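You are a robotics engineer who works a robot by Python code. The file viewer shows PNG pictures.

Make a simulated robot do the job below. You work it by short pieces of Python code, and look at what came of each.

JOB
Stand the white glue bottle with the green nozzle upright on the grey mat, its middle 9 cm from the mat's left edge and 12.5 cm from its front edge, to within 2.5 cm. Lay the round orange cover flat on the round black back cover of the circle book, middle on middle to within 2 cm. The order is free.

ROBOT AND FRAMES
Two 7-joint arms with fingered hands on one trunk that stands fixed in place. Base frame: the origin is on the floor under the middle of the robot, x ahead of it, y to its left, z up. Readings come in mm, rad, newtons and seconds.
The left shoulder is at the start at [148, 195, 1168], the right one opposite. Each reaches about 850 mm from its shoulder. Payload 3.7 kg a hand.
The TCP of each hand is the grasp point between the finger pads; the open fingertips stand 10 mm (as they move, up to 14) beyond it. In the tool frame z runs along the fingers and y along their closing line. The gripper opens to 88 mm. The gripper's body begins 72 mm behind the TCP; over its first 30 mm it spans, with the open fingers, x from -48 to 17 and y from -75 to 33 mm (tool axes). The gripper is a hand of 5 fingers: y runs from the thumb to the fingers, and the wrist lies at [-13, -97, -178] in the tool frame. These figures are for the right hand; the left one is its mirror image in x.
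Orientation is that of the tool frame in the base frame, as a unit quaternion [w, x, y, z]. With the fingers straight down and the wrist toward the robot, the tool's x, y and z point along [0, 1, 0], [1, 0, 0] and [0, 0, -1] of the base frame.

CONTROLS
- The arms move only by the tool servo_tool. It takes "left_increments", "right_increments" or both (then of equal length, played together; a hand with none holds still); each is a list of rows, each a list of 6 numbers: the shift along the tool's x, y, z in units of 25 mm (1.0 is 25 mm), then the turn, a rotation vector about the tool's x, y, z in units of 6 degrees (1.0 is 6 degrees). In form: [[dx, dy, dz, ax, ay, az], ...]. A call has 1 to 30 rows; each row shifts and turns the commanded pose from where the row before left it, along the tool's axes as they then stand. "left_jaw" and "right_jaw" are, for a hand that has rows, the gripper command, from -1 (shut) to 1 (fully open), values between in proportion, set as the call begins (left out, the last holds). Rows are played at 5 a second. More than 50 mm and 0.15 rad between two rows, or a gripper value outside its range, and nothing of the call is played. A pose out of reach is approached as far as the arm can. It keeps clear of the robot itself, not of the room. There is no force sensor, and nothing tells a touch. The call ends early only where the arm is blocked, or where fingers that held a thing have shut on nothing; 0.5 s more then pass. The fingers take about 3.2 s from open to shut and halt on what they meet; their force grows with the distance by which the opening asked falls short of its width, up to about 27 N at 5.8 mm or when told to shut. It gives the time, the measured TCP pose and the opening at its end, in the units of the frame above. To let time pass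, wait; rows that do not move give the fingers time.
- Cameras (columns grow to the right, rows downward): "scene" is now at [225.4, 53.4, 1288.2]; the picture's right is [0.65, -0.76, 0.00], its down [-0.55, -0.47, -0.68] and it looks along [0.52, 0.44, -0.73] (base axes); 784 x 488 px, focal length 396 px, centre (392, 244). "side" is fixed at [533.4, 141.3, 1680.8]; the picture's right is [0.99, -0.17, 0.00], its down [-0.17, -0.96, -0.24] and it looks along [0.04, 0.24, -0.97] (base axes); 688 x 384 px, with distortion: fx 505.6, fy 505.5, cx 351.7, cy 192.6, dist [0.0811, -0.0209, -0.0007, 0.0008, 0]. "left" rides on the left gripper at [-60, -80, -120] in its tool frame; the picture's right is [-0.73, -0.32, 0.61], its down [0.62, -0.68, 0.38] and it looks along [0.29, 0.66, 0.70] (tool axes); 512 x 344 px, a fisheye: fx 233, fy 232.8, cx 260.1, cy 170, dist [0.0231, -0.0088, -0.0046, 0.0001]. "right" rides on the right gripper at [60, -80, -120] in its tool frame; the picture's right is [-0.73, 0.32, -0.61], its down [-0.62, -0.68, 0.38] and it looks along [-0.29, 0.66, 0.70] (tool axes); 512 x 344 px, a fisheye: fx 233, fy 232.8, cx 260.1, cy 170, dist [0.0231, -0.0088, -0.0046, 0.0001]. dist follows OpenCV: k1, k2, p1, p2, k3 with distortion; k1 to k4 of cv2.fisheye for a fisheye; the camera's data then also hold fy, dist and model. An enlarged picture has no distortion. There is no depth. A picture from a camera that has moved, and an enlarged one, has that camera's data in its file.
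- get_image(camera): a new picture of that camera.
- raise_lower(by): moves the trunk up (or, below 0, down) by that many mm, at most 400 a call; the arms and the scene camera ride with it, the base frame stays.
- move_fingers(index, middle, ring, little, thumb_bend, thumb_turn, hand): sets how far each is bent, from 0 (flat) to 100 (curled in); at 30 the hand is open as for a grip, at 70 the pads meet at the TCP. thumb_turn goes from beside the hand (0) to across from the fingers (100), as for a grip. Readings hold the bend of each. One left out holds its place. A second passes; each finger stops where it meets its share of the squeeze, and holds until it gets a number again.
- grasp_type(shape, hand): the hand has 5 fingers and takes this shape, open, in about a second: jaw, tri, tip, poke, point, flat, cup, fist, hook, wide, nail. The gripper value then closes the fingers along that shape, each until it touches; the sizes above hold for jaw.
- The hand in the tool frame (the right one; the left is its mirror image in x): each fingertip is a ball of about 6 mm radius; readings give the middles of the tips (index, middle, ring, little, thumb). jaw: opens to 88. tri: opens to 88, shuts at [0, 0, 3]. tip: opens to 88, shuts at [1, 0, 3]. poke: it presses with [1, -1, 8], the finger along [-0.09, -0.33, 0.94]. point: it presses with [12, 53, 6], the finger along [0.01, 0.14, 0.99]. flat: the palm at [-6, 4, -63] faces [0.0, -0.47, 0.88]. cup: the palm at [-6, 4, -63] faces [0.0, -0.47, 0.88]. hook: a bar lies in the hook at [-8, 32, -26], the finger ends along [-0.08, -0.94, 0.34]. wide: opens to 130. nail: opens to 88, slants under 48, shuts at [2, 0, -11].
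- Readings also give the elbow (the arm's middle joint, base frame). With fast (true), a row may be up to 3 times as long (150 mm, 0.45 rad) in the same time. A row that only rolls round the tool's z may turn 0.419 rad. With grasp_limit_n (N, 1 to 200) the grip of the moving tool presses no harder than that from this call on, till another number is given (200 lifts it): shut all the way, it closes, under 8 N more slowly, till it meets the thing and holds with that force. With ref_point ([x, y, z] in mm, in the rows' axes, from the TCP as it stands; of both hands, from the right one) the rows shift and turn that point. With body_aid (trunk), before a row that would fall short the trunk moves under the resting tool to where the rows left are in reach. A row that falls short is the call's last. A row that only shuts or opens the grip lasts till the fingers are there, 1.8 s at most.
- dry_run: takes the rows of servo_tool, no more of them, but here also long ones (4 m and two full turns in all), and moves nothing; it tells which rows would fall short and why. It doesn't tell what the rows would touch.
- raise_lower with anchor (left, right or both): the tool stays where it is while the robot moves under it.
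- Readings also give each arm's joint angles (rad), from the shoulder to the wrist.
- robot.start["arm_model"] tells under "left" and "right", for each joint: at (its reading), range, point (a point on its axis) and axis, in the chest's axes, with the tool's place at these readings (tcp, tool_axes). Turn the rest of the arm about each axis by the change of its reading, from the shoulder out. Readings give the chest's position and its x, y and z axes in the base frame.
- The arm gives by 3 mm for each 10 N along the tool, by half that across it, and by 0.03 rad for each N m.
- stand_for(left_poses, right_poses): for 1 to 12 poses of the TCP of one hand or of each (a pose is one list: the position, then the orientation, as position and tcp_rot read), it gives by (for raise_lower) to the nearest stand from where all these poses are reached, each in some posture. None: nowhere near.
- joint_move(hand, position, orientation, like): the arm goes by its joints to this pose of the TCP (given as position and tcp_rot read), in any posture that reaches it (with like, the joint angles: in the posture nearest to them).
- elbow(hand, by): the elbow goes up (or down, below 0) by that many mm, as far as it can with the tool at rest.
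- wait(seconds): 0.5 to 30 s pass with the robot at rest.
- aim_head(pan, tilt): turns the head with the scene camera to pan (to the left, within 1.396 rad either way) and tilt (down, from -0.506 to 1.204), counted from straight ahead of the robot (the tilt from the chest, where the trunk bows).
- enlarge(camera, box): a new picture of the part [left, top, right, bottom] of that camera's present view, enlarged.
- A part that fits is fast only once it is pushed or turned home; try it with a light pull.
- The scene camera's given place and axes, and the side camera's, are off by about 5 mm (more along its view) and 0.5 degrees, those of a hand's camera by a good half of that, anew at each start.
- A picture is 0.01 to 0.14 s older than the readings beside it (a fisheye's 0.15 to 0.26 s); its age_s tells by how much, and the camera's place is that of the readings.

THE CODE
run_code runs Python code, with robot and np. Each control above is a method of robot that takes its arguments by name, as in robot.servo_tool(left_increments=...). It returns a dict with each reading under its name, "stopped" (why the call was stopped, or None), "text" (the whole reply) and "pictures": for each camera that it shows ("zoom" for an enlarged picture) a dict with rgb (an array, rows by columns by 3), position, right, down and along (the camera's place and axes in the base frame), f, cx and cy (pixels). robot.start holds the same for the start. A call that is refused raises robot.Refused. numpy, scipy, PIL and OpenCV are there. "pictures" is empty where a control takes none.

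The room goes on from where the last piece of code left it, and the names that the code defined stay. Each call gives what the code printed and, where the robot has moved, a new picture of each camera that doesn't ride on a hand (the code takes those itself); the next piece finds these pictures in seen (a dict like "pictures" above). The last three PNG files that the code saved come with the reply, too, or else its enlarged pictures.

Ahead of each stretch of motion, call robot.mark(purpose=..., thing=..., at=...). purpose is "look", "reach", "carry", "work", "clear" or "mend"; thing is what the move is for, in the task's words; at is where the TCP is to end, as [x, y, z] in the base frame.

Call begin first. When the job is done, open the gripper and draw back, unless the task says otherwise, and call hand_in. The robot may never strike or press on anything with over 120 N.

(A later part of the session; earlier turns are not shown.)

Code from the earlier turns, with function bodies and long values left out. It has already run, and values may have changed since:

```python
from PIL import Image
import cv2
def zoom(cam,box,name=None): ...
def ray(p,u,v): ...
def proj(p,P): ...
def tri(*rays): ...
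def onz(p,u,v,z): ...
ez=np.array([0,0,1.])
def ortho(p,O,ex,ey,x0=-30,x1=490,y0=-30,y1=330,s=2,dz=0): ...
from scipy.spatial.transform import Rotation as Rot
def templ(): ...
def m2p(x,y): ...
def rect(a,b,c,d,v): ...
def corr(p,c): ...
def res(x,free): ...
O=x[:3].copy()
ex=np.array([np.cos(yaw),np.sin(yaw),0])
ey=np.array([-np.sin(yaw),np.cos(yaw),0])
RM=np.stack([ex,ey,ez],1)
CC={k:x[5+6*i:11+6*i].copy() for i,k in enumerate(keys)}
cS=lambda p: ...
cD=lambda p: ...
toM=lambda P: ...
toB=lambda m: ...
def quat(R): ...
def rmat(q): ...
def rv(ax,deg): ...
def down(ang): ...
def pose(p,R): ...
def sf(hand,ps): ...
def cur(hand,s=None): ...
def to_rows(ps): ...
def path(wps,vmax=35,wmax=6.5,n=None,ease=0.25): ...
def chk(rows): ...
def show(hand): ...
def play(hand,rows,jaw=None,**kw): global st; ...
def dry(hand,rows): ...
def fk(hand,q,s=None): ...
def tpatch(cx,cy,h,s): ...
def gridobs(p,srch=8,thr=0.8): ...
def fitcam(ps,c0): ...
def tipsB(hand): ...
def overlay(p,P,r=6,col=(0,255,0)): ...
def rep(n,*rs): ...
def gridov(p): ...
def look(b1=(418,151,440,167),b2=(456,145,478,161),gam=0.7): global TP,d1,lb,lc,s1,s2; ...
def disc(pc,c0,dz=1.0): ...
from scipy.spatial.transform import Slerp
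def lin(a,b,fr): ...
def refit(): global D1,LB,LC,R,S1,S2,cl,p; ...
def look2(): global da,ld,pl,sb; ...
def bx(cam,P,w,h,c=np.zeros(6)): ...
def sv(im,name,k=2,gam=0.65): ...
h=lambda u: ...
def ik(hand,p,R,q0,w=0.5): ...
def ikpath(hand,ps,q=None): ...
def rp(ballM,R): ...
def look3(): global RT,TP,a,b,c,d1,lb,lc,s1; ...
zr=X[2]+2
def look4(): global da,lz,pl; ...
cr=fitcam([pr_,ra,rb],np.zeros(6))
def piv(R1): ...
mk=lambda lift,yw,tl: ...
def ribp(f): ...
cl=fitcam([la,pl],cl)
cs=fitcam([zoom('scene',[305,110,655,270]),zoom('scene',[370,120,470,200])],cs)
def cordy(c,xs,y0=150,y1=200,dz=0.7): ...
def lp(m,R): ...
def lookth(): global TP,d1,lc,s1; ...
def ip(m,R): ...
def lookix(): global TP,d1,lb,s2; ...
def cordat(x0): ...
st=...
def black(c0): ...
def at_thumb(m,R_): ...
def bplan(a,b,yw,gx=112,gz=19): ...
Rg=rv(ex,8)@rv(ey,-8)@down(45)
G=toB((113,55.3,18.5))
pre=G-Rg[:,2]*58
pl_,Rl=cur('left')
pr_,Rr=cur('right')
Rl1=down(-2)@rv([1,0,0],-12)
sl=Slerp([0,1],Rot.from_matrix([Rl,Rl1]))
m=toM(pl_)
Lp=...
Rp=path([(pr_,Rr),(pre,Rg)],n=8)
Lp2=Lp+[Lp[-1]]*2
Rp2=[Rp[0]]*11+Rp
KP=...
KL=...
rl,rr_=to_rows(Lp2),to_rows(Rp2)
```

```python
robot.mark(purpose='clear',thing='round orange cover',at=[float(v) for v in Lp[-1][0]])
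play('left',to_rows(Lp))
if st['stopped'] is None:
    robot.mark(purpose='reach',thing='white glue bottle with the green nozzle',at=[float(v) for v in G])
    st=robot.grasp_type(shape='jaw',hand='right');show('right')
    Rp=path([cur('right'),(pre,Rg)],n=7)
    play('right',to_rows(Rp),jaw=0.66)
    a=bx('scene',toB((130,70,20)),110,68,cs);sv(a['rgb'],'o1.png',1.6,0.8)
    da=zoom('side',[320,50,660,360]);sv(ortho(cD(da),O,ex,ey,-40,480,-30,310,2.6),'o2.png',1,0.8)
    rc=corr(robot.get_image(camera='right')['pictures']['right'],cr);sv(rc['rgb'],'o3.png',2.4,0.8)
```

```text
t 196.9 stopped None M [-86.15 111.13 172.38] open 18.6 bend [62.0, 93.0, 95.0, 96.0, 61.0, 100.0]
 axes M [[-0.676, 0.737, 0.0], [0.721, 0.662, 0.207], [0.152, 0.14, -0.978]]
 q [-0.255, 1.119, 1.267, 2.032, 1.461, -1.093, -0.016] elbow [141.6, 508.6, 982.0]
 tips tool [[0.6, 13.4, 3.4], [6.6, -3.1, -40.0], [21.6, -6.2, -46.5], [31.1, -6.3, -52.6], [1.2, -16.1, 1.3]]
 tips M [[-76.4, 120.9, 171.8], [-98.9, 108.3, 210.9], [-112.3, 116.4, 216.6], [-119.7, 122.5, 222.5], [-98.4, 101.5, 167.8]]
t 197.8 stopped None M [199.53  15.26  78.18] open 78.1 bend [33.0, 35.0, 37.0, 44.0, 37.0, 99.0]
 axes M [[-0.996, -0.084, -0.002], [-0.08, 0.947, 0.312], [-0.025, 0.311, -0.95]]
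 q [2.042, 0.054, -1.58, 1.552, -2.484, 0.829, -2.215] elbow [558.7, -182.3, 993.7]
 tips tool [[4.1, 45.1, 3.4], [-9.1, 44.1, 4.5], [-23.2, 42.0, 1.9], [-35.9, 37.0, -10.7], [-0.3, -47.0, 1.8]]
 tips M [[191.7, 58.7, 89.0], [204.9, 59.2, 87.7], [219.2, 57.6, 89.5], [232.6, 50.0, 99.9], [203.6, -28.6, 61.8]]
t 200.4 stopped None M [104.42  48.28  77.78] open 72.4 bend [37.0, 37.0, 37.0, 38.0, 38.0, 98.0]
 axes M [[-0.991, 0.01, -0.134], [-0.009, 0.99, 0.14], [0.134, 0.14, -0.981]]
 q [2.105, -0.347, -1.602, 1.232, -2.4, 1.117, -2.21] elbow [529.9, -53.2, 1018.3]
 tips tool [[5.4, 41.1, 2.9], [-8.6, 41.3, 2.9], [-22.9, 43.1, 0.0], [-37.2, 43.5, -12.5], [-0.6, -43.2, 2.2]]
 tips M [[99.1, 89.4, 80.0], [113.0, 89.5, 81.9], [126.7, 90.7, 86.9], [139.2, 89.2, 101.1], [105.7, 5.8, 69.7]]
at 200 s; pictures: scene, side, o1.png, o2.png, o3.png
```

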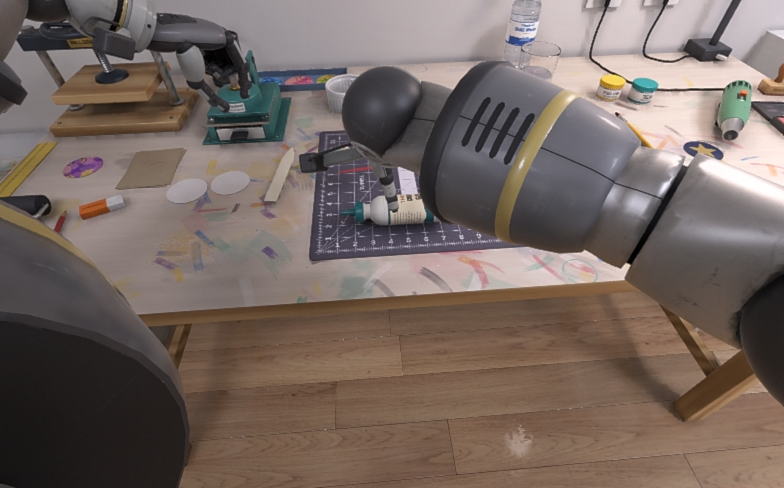

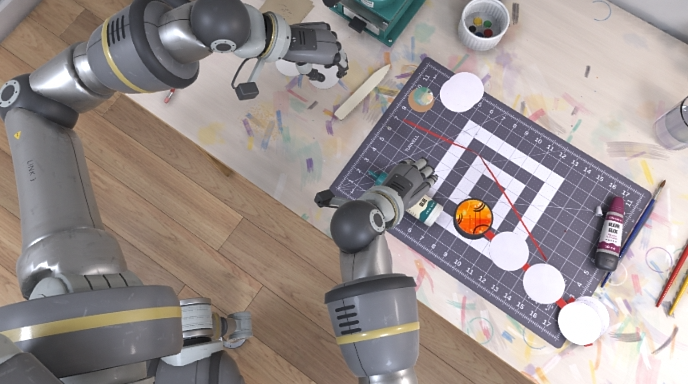

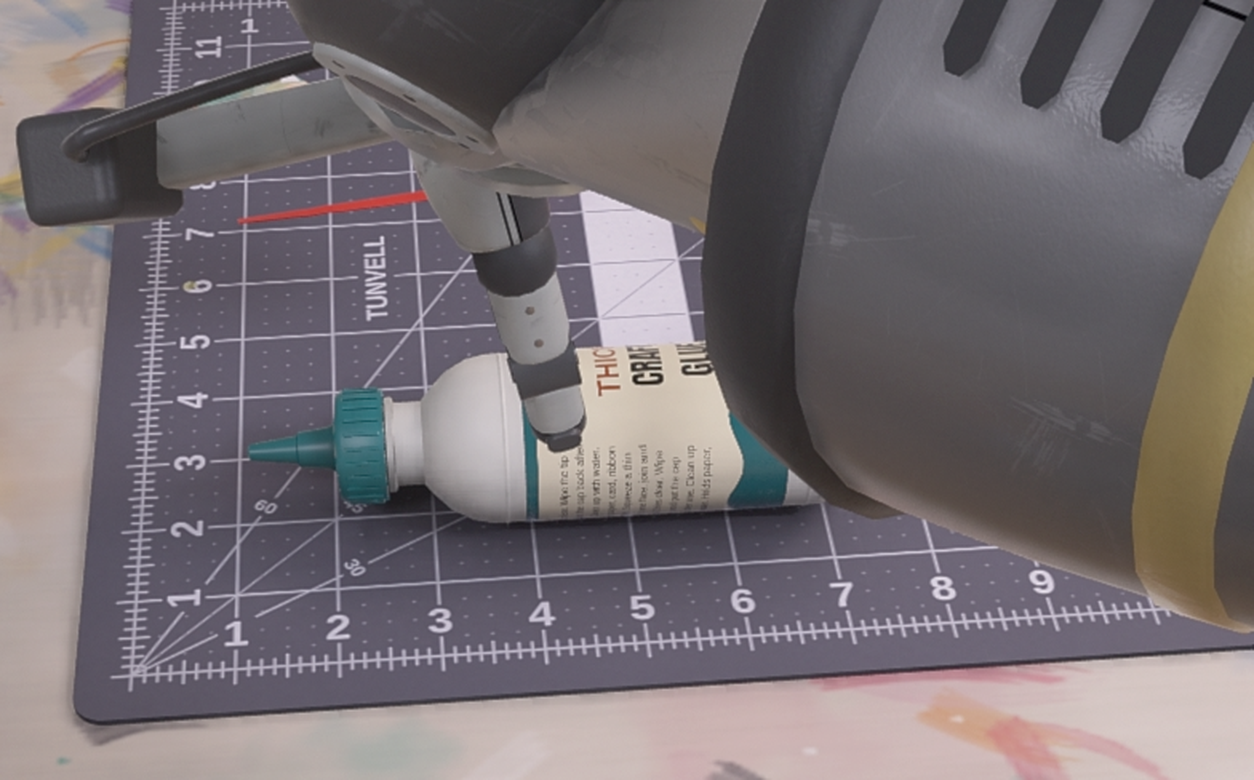

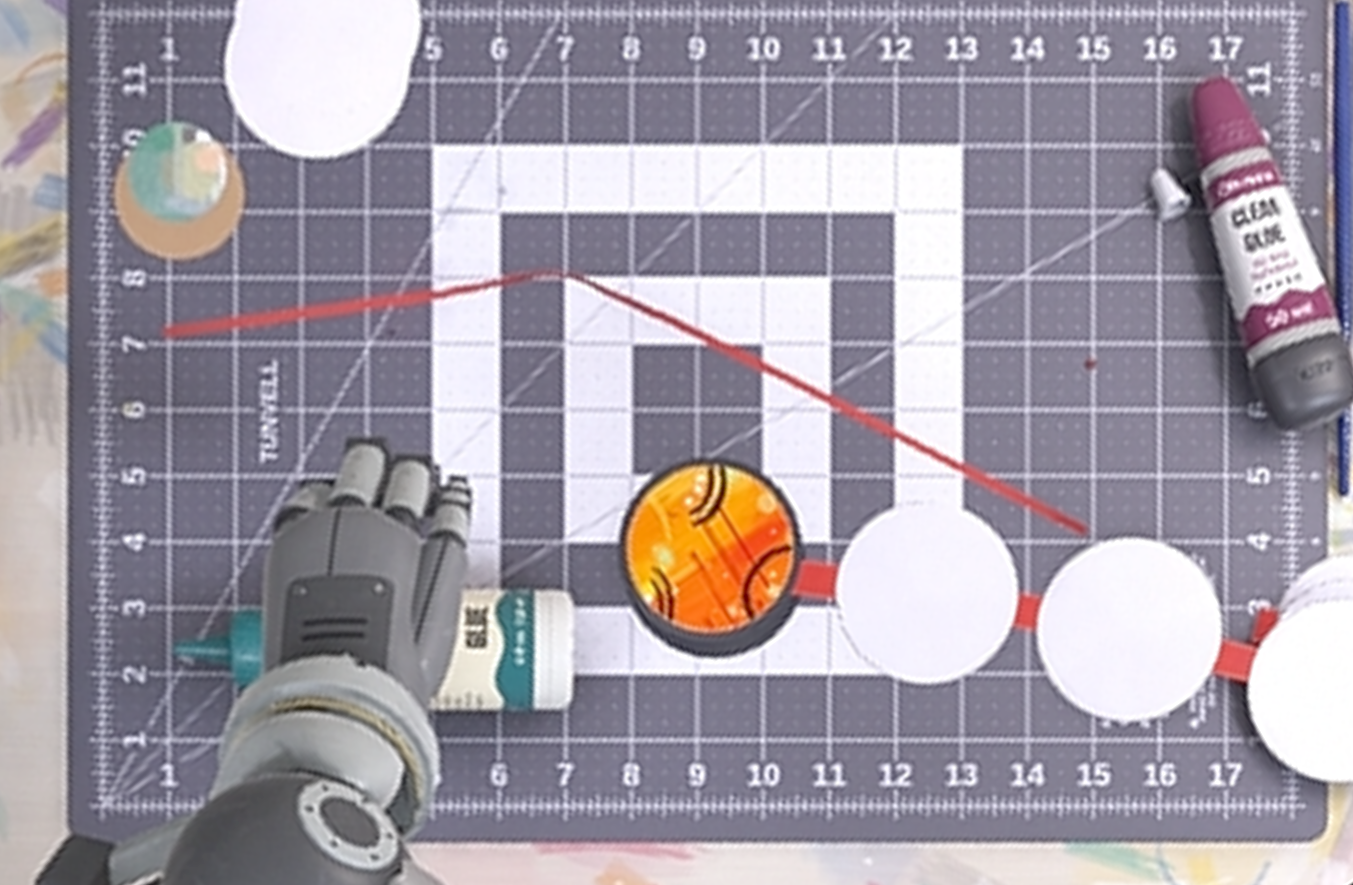

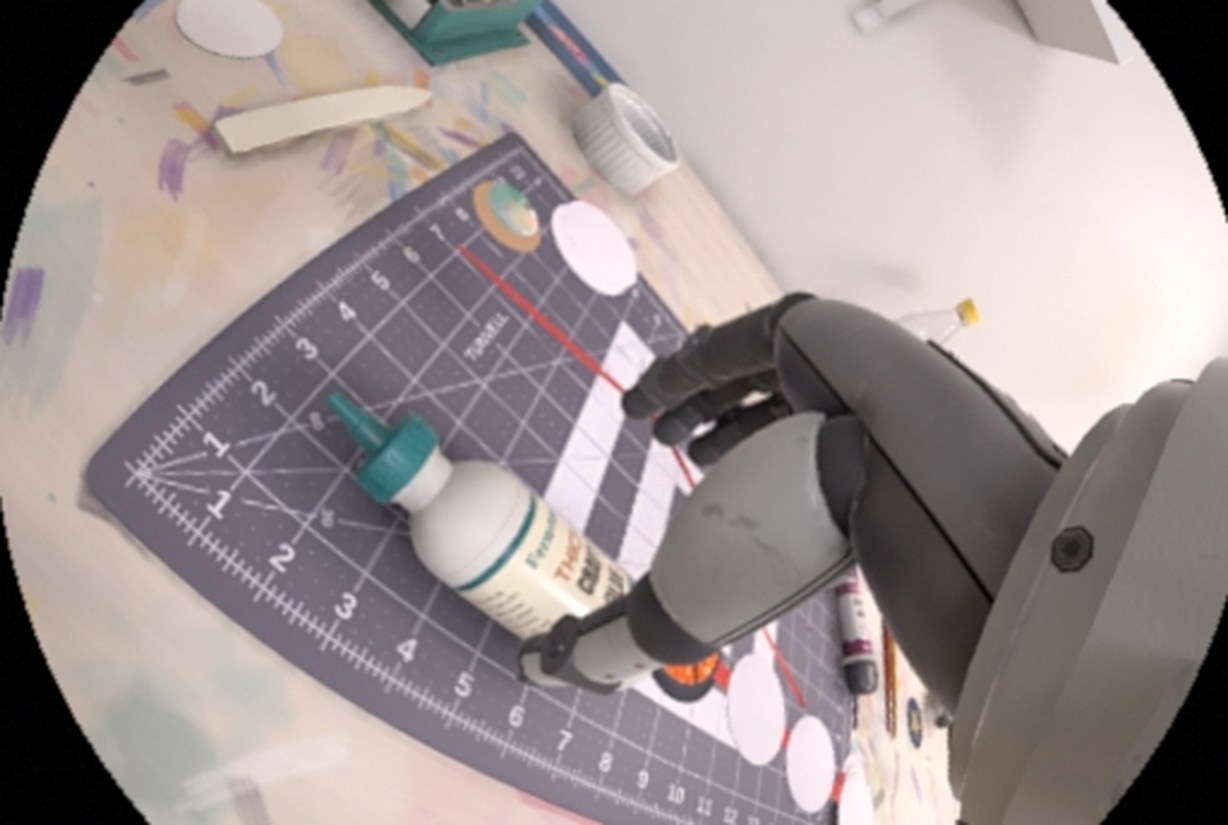

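```python
def bottle_pts(base,ax):
    ax=ax/np.linalg.norm(ax);u=np.cross(ax,[0.3,0.5,0.8]);u/=np.linalg.norm(u);v=np.cross(ax,u)
    t=np.radians(np.arange(0,360,10));out=[]
    for h,r in[(0,19),(3,21.5),(12,21.5),(80,21.5),(86,21.5),(115,15.3),(127,15.3),(150,2)]:
        out.append(base+ax*h+r*(np.cos(t)[:,None]*u+np.sin(t)[:,None]*v))
    return np.concatenate(out)
def ov(p,P,name,k,extra=None,gam=0.8):
    im=cv2.resize(((p['rgb']/255.)**gam*255).astype(np.uint8),None,fx=k,fy=k,interpolation=cv2.INTER_CUBIC)
    for q in (proj(p,P)+0.5)*k:
        if np.all(np.abs(q)<1e4): cv2.circle(im,(int(q[0]),int(q[1])),2,(255,0,255),-1)
    if extra is not None:
        for q in (proj(p,extra)+0.5)*k: cv2.circle(im,(int(q[0]),int(q[1])),4,(0,255,0),-1)
    Image.fromarray(im).save(name)
from PIL import Image
B0=toB((181,54.4,22))
z=bx('right',toB((105,54,35)),100,68,cr);ov(z,bottle_pts(B0,-ex),'o1.png',2.2,tipsB('right'))
z=bx('left',toB((105,54,45)),55,40,cl);ov(z,bottle_pts(B0,-ex),'o2.png',2.2,tipsB('right'))
pc=cD(bx('side',toB((235,98,0)),60,34,CC['d_all']))
print(disc(pc,(233,99),1.5))
sv(ortho(pc,O,ex,ey,180,300,45,145,10,1.0),'o3.png',1,0.6)
```

```text
(array([233.5 ,  98.42,  31.94]), 105)
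at 200 s; pictures: o1.png, o2.png, o3.png
```

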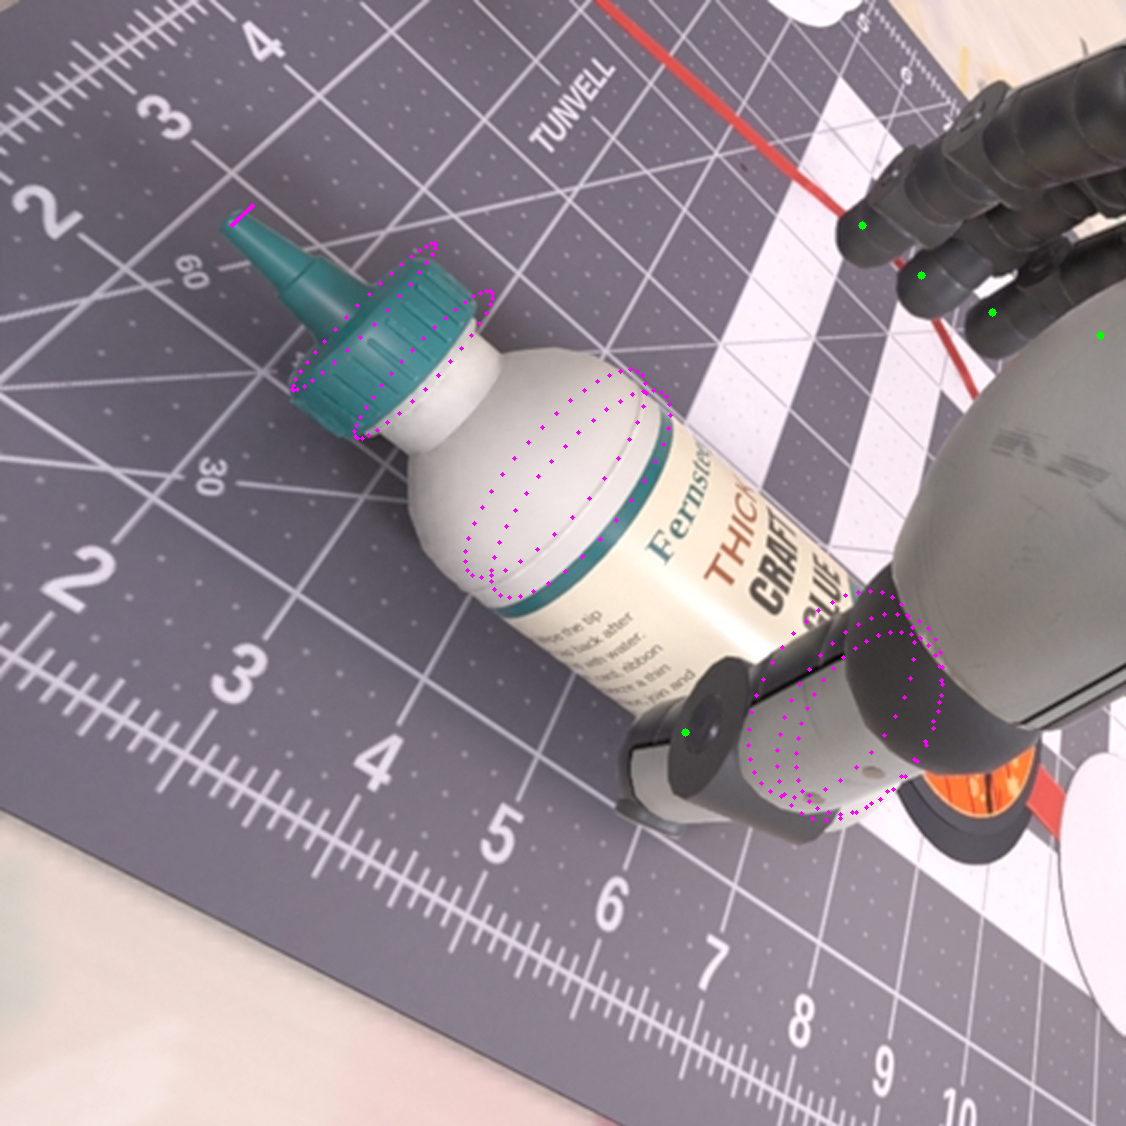

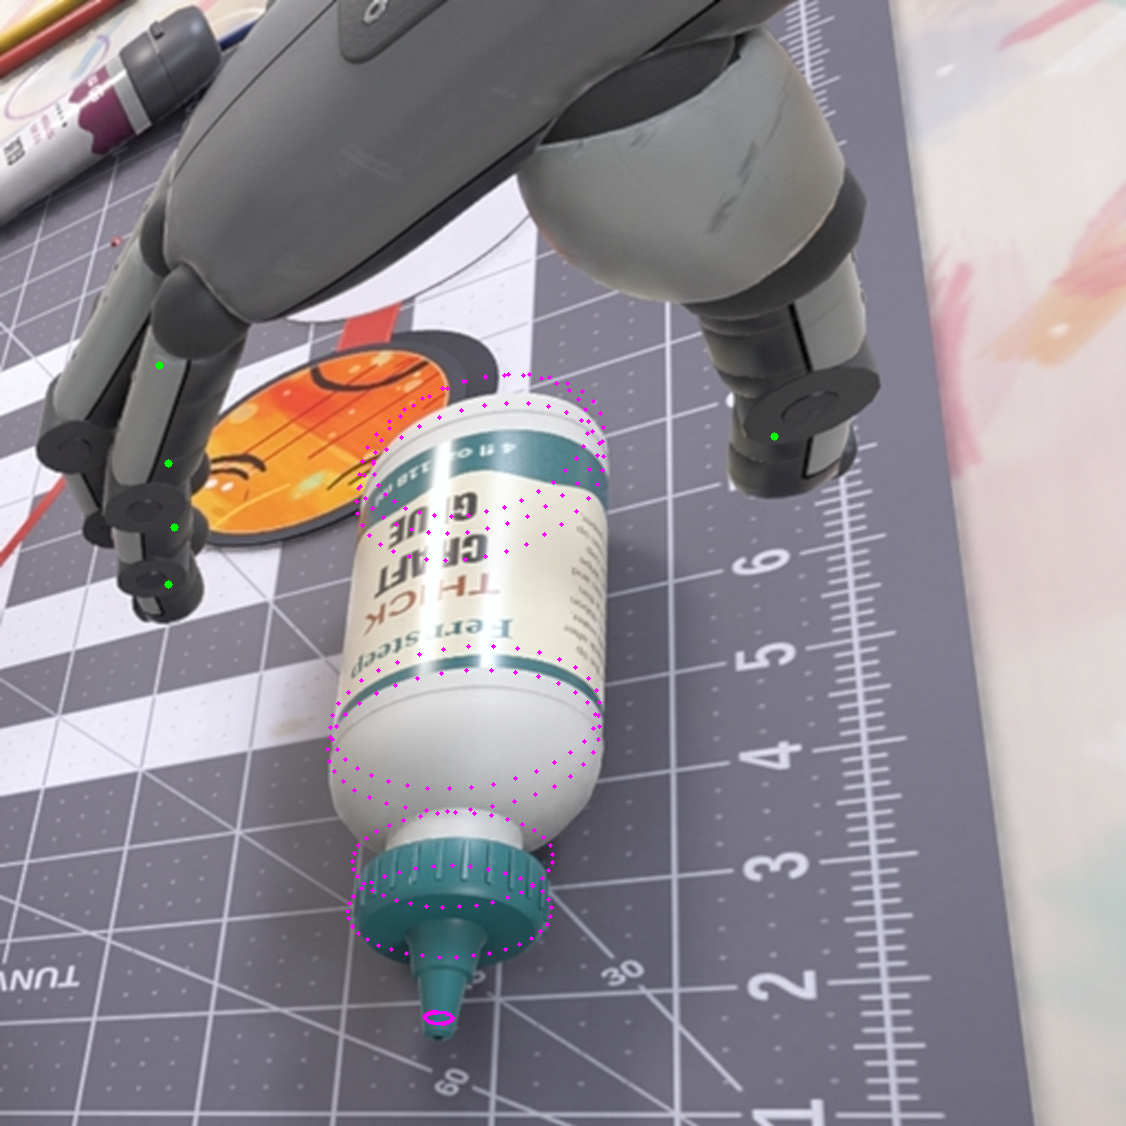

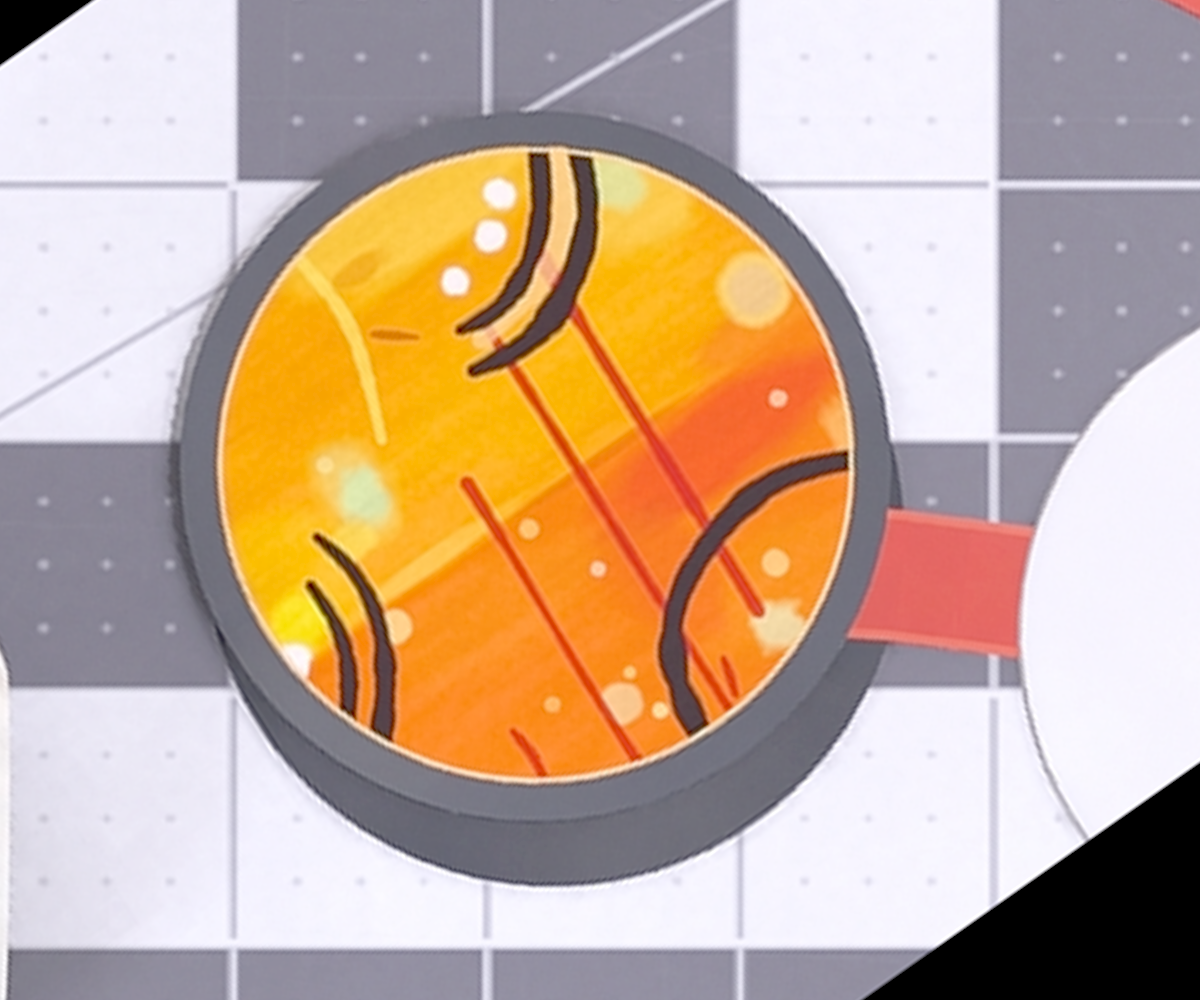

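```python
G=toB((112.5,55.3,18.0))
robot.mark(purpose='reach',thing='white glue bottle with the green nozzle',at=[float(v) for v in G])
rows=to_rows(lin(cur('right'),(G,Rg),[0.12,0.36,0.62,0.83,0.95,1.0]))
r=robot.dry_run(right_increments=rows);print(r['text'])
if 'every row is in reach' in r['text']:
    play('right',rows)
    if st['stopped'] is None and np.linalg.norm(cur('right')[0]-G)<4:
        play('right',[[0]*6]*2,jaw=-1,grasp_limit_n=12)
z=bx('right',toB((105,54,25)),100,68,cr);ov(z,bottle_pts(B0,-ex),'o1.png',2.0,tipsB('right'))
z=bx('left',toB((105,54,30)),50,36,cl);ov(z,bottle_pts(B0,-ex),'o2.png',2.0,tipsB('right'))
z=bx('scene',toB((110,54,25)),70,44,cs);ov(z,bottle_pts(B0,-ex),'o3.png',1.6,tipsB('right'))
```

```text
every row is in reach
right fingertips at the last pose, as now bent (base frame): [[688.0, 362.0, 783.0], [697.0, 352.0, 785.0], [707.0, 343.0, 790.0], [713.0, 334.0, 805.0], [631.0, 300.0, 773.0]]
t 202.1 stopped None M [115.1   54.43  18.28] open 72.4 bend [37.0, 37.0, 37.0, 38.0, 38.0, 98.0]
 axes M [[-0.989, 0.021, -0.144], [0.001, 0.99, 0.14], [0.145, 0.139, -0.98]]
 q [2.012, -0.365, -1.693, 1.136, -2.471, 1.016, -2.185] elbow [525.3, -49.5, 985.4]
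 tips tool [[5.4, 41.1, 2.9], [-8.6, 41.3, 2.9], [-22.9, 43.1, 0.0], [-37.2, 43.5, -12.5], [-0.6, -43.2, 2.2]]
 tips M [[110.2, 95.6, 20.4], [124.1, 95.5, 22.5], [137.8, 96.6, 27.6], [150.1, 95.0, 42.0], [116.0, 12.0, 10.1]]
t 204.3 stopped None M [114.89  54.5   17.98] open 35.6 bend [54.0, 54.0, 54.0, 59.0, 55.0, 100.0]
 axes M [[-0.99, 0.019, -0.142], [-0.001, 0.99, 0.14], [0.144, 0.138, -0.98]]
 q [2.012, -0.365, -1.693, 1.136, -2.473, 1.016, -2.185] elbow [526.5, -48.5, 986.4]
 tips tool [[5.1, 23.3, 3.3], [-9.5, 23.3, 3.2], [-22.2, 24.6, -0.1], [-34.9, 19.8, -9.9], [0.4, -25.7, 1.5]]
 tips M [[110.3, 78.1, 17.3], [124.7, 77.8, 19.5], [136.8, 78.4, 24.7], [148.0, 72.1, 35.4], [114.7, 29.3, 12.9]]
at 204 s; pictures: scene, side, o1.png, o2.png, o3.png
```

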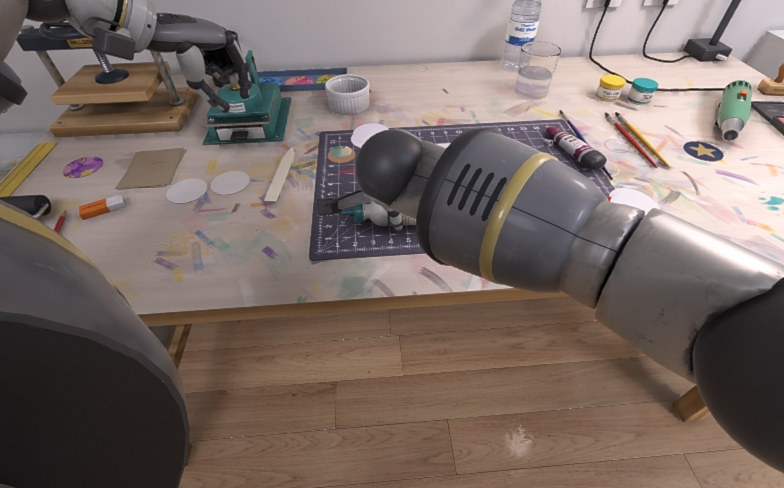

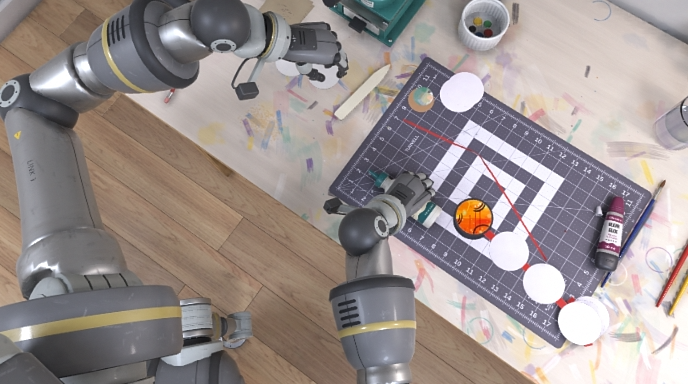

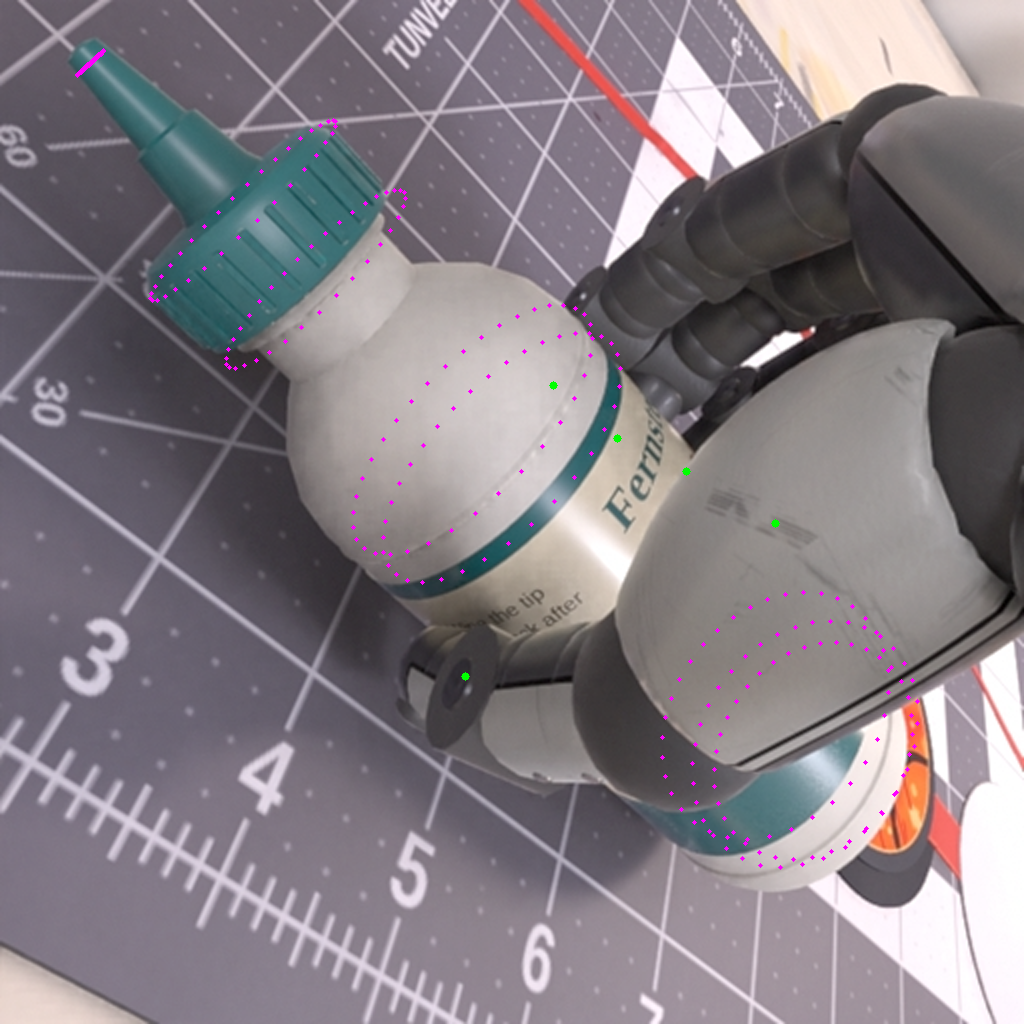

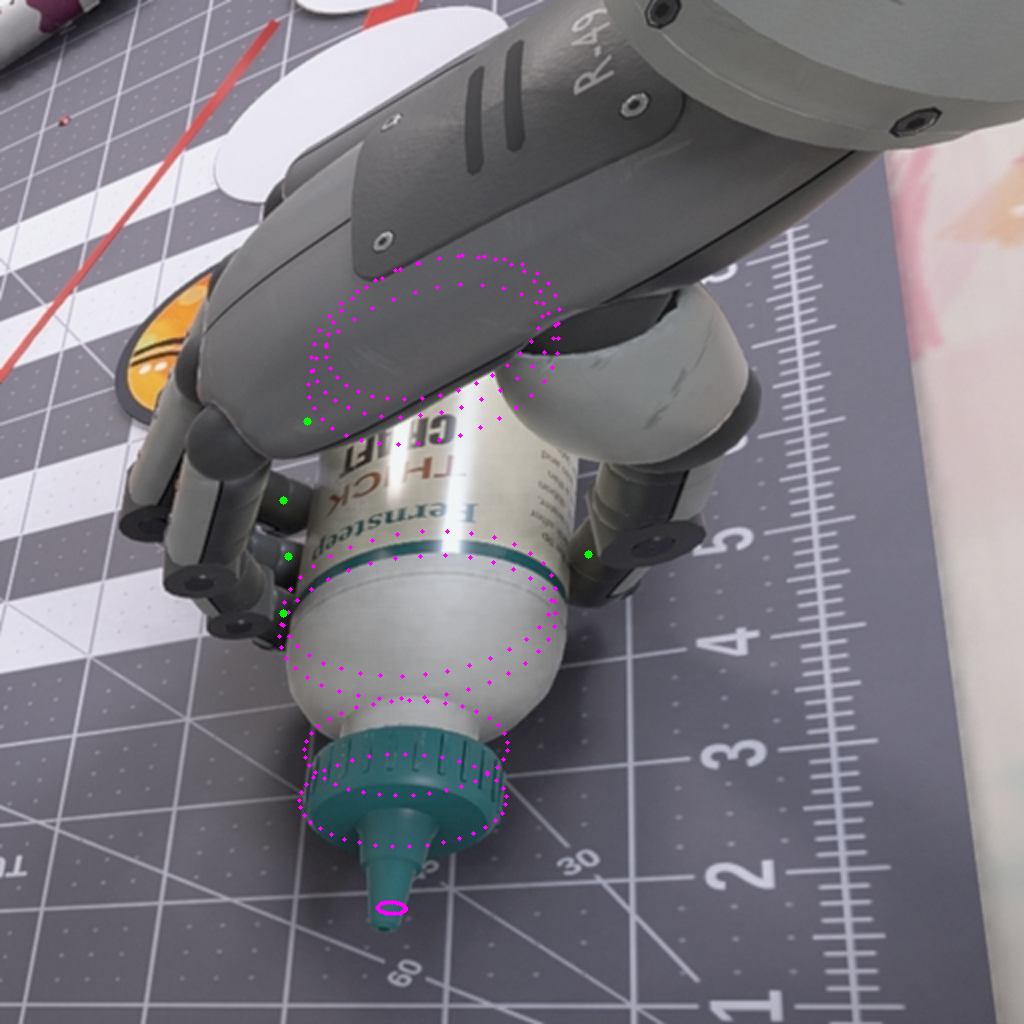

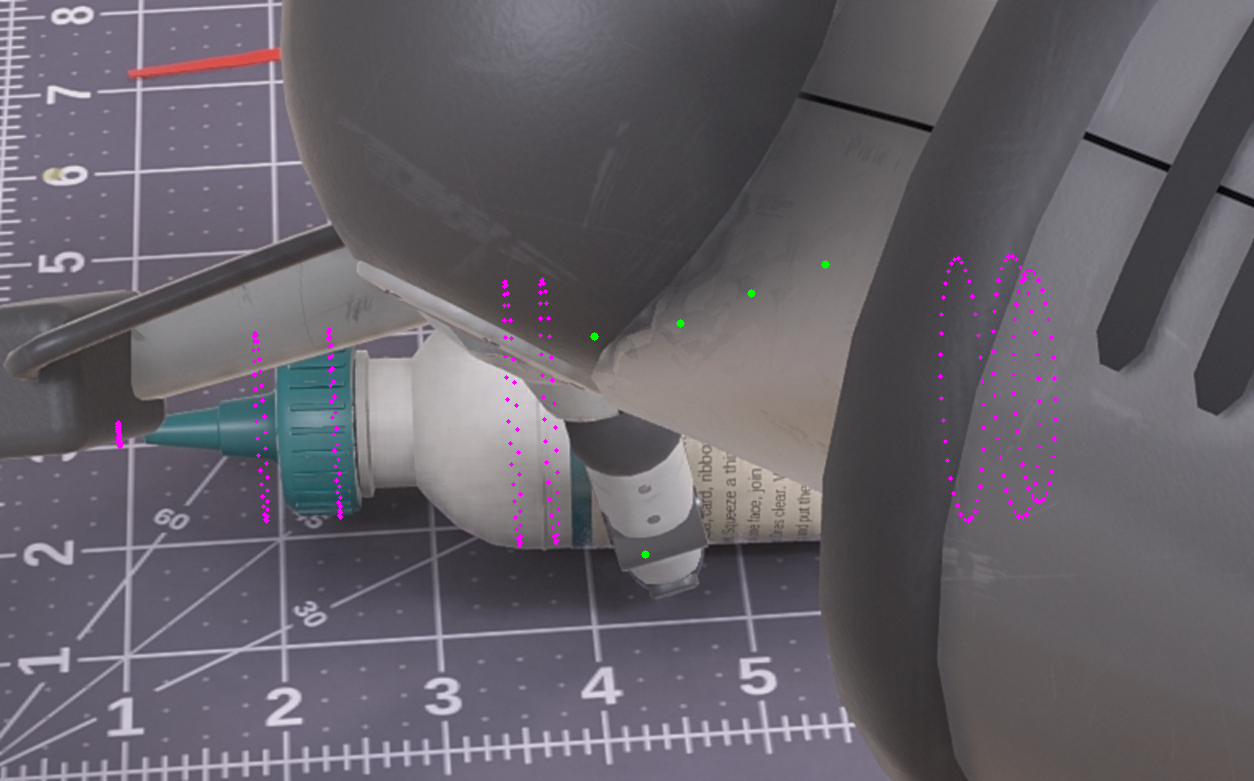

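```python
p,R=cur('right')
ref0=robot.get_image(camera='right')['pictures']['right']
refz0=zoom('right',[90,70,350,330])
baseT=R.T@(toB((182,54,21))-p);axT=R.T@(-ex)
print(baseT,axT)
def mk(yw):
    Rf=rv(ez,yw)@rv(ey,90)@R
    F=toB((78,112.6,15))-Rf@baseT
    sl=Slerp([0,1],Rot.from_matrix([R,Rf]));m=toM(p);f=toM(F)
    wps=[(p,R),(toB(m+[0,0,22]),sl(0.02).as_matrix()),(toB((110,64,72)),sl(0.25).as_matrix()),(toB((96,90,94)),sl(0.65).as_matrix()),(F,Rf)]
    return Rf,F,path(wps,vmax=12,wmax=6.0)
for yw in(-18,-26,-22):
    Rf,F,ps=mk(yw)
    rows=to_rows(ps);chk(rows)
    ext=to_rows([(F,Rf),(F-ez*18,Rf),(F-ez*5-Rf[:,2]*70,Rf)])
    print(yw,robot.dry_run(right_increments=rows+ext)['text'])
o=ikpath('right',ps)
for a,(q,e,j) in zip(ps,o):
    bp=toM(bottle_pts(a[0]+a[1]@baseT,a[1]@axT))
    print(toM(a[0]).round(0),'low %.0f'%bp[:,2].min(),q,'%.1f'%e,j[:,2].round(0))
```

```text
[-66.86  -0.11   6.61] [ 0.99  0.   -0.14]
rows 24 max mm 9.419245537192877 max rad 0.1108681751325359
-18 every row is in reach
right fingertips at the last pose, as now bent (base frame): [[718.0, 345.0, 855.0], [720.0, 343.0, 840.0], [722.0, 339.0, 828.0], [721.0, 326.0, 816.0], [672.0, 328.0, 851.0]]
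rows 24 max mm 9.416963478659088 max rad 0.11263287569731192
-26 every row is in reach
right fingertips at the last pose, as now bent (base frame): [[711.0, 339.0, 855.0], [712.0, 338.0, 840.0], [713.0, 333.0, 828.0], [711.0, 320.0, 816.0], [663.0, 329.0, 851.0]]
rows 24 max mm 9.418553709623492 max rad 0.11167531147240974
-22 every row is in reach
right fingertips at the last pose, as now bent (base frame): [[715.0, 342.0, 855.0], [716.0, 340.0, 840.0], [717.0, 335.0, 828.0], [716.0, 323.0, 816.0], [668.0, 328.0, 851.0]]
[115.  55.  18.] low -0 [ 2.01 -0.36 -1.69  1.14 -2.47  1.02 -2.18] 0.0 [224. 206. 181.]
[115.  55.  20.] low 2 [ 2.02 -0.36 -1.69  1.14 -2.47  1.02 -2.18] 0.0 [225. 207. 183.]
[115.  55.  24.] low 5 [ 2.02 -0.36 -1.68  1.15 -2.46  1.02 -2.19] 0.0 [226. 210. 186.]
[115.  55.  30.] low 11 [ 2.03 -0.36 -1.67  1.16 -2.46  1.03 -2.19] 0.0 [229. 214. 192.]
[115.  55.  37.] low 17 [ 2.04 -0.35 -1.66  1.17 -2.45  1.04 -2.19] 0.0 [232. 218. 199.]
[115.  55.  45.] low 23 [ 2.04 -0.34 -1.64  1.19 -2.44  1.03 -2.18] 0.0 [233. 221. 206.]
[114.  56.  54.] low 27 [ 2.04 -0.31 -1.6   1.2  -2.42  1.01 -2.15] 0.0 [232. 222. 214.]
[112.  59.  62.] low 30 [ 2.02 -0.29 -1.56  1.22 -2.41  0.97 -2.12] 0.0 [228. 220. 219.]
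[111.  62.  69.] low 31 [ 2.   -0.26 -1.52  1.23 -2.4   0.93 -2.09] 0.0 [220. 215. 220.]
[109.  65.  74.] low 30 [ 1.97 -0.24 -1.48  1.24 -2.4   0.88 -2.05] 0.0 [211. 208. 219.]
[108.  69.  79.] low 30 [ 1.94 -0.22 -1.45  1.24 -2.39  0.83 -2.02] 0.0 [203. 200. 216.]
[106.  72.  83.] low 30 [ 1.91 -0.21 -1.42  1.24 -2.38  0.79 -2.  ] 0.0 [194. 192. 212.]
[104.  76.  87.] low 31 [ 1.88 -0.21 -1.39  1.23 -2.38  0.74 -1.97] 0.0 [186. 185. 207.]
[102.  80.  90.] low 31 [ 1.85 -0.2  -1.36  1.22 -2.37  0.69 -1.95] 0.0 [178. 176. 202.]
[100.  84.  93.] low 30 [ 1.82 -0.2  -1.34  1.21 -2.37  0.65 -1.93] 0.0 [170. 168. 194.]
[97. 88. 94.] low 29 [ 1.78 -0.21 -1.31  1.19 -2.37  0.59 -1.91] 0.0 [161. 158. 186.]
[95. 92. 94.] low 27 [ 1.75 -0.21 -1.29  1.17 -2.36  0.54 -1.89] 0.0 [151. 148. 175.]
[92. 96. 93.] low 26 [ 1.71 -0.22 -1.27  1.14 -2.35  0.48 -1.88] 0.0 [142. 136. 163.]
[ 89. 100.  92.] low 24 [ 1.68 -0.24 -1.25  1.12 -2.34  0.42 -1.87] 0.0 [133. 125. 150.]
[ 85. 104.  90.] low 21 [ 1.64 -0.25 -1.23  1.08 -2.31  0.35 -1.86] 0.0 [125. 115. 136.]
[ 82. 107.  88.] low 19 [ 1.62 -0.27 -1.23  1.05 -2.28  0.28 -1.86] 0.0 [120. 107. 123.]
[ 80. 110.  86.] low 18 [ 1.6  -0.28 -1.24  1.01 -2.24  0.22 -1.86] 0.0 [117. 101. 112.]
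[ 78. 112.  84.] low 16 [ 1.6  -0.29 -1.25  0.99 -2.2   0.17 -1.86] 0.0 [117.  98. 104.]
[ 76. 113.  83.] low 16 [ 1.6  -0.3  -1.27  0.97 -2.17  0.13 -1.85] 0.0 [117.  97.  98.]
[ 75. 114.  82.] low 15 [ 1.6  -0.3  -1.28  0.95 -2.15  0.11 -1.85] 0.0 [118.  96.  95.]
at 204 s; pictures: scene, side, 725_zoom.png
```

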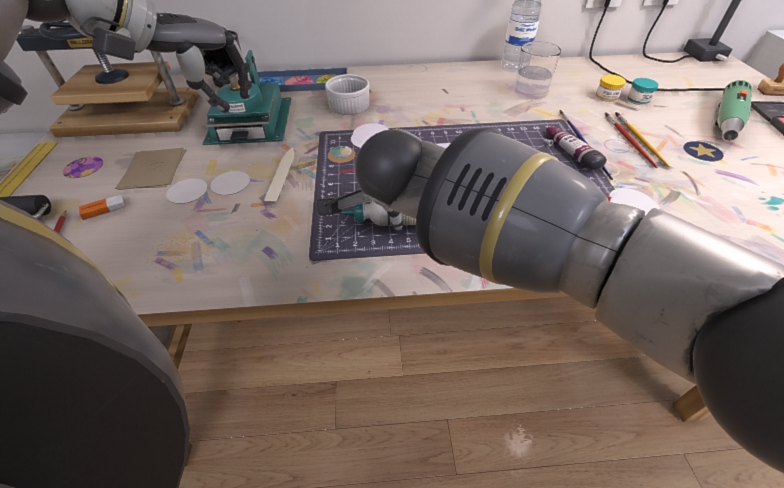

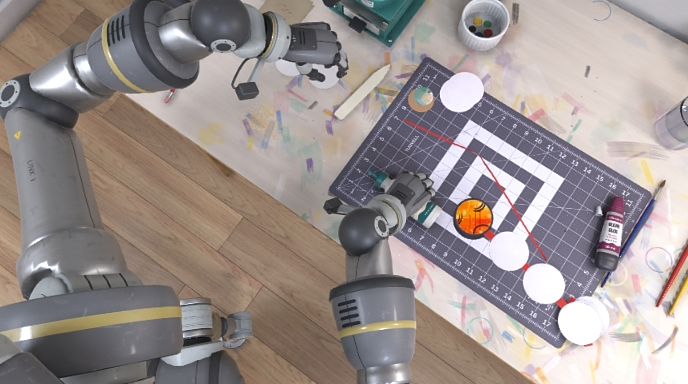

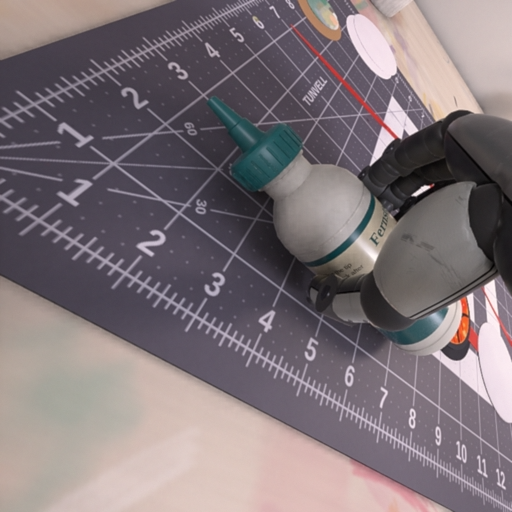

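```python
robot.mark(purpose='carry',thing='white glue bottle with the green nozzle',at=[float(v) for v in F-ez*16])
play('right',rows)
def lookb():
    global zl,zs,zr,zd
    p,R=cur('right');b=p+R@baseT;a=R@axT;print('base',toM(b),'axis',RM.T@a)
    P=bottle_pts(b,a)
    zr=zoom('right',[90,70,350,330])
    zd=cD(bx('side',b+a*70,60,40,CC['d_all']))
    Image.fromarray(np.concatenate([refz0['rgb'],zr['rgb'],cv2.resize(zd['rgb'],(int(zd['rgb'].shape[1]*512/zd['rgb'].shape[0]),512))],1)).save('o1.png')
    zl=bx('left',b+a*75,80,70,cl);ov(zl,P,'o2.png',2.2,tipsB('right'))
    zs=bx('scene',b+a*70,95,62,cs);ov(zs,P,'o3.png',1.8,tipsB('right'))
lookb()
```

```text
t 209.6 stopped None M [ 74.72 114.04  81.98] open 35.0 bend [55.0, 54.0, 54.0, 60.0, 55.0, 100.0]
 axes M [[-0.122, 0.075, 0.99], [0.505, 0.863, -0.003], [-0.854, 0.499, -0.143]]
 q [1.634, -0.288, -1.339, 0.96, -2.403, 0.086, -1.529] elbow [490.5, -72.1, 886.5]
 tips tool [[5.1, 23.3, 3.3], [-9.5, 23.3, 3.2], [-22.2, 24.6, -0.1], [-34.9, 19.8, -9.9], [-0.1, -25.9, 2.5]]
 tips M [[83.0, 136.2, 86.5], [84.9, 135.0, 72.0], [89.9, 133.5, 59.9], [97.4, 123.6, 48.8], [59.5, 92.9, 81.6]]
base [ 77.18 112.21  14.87] axis [0. 0. 1.]
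at 210 s; pictures: scene, side, o1.png, o2.png, o3.png
```

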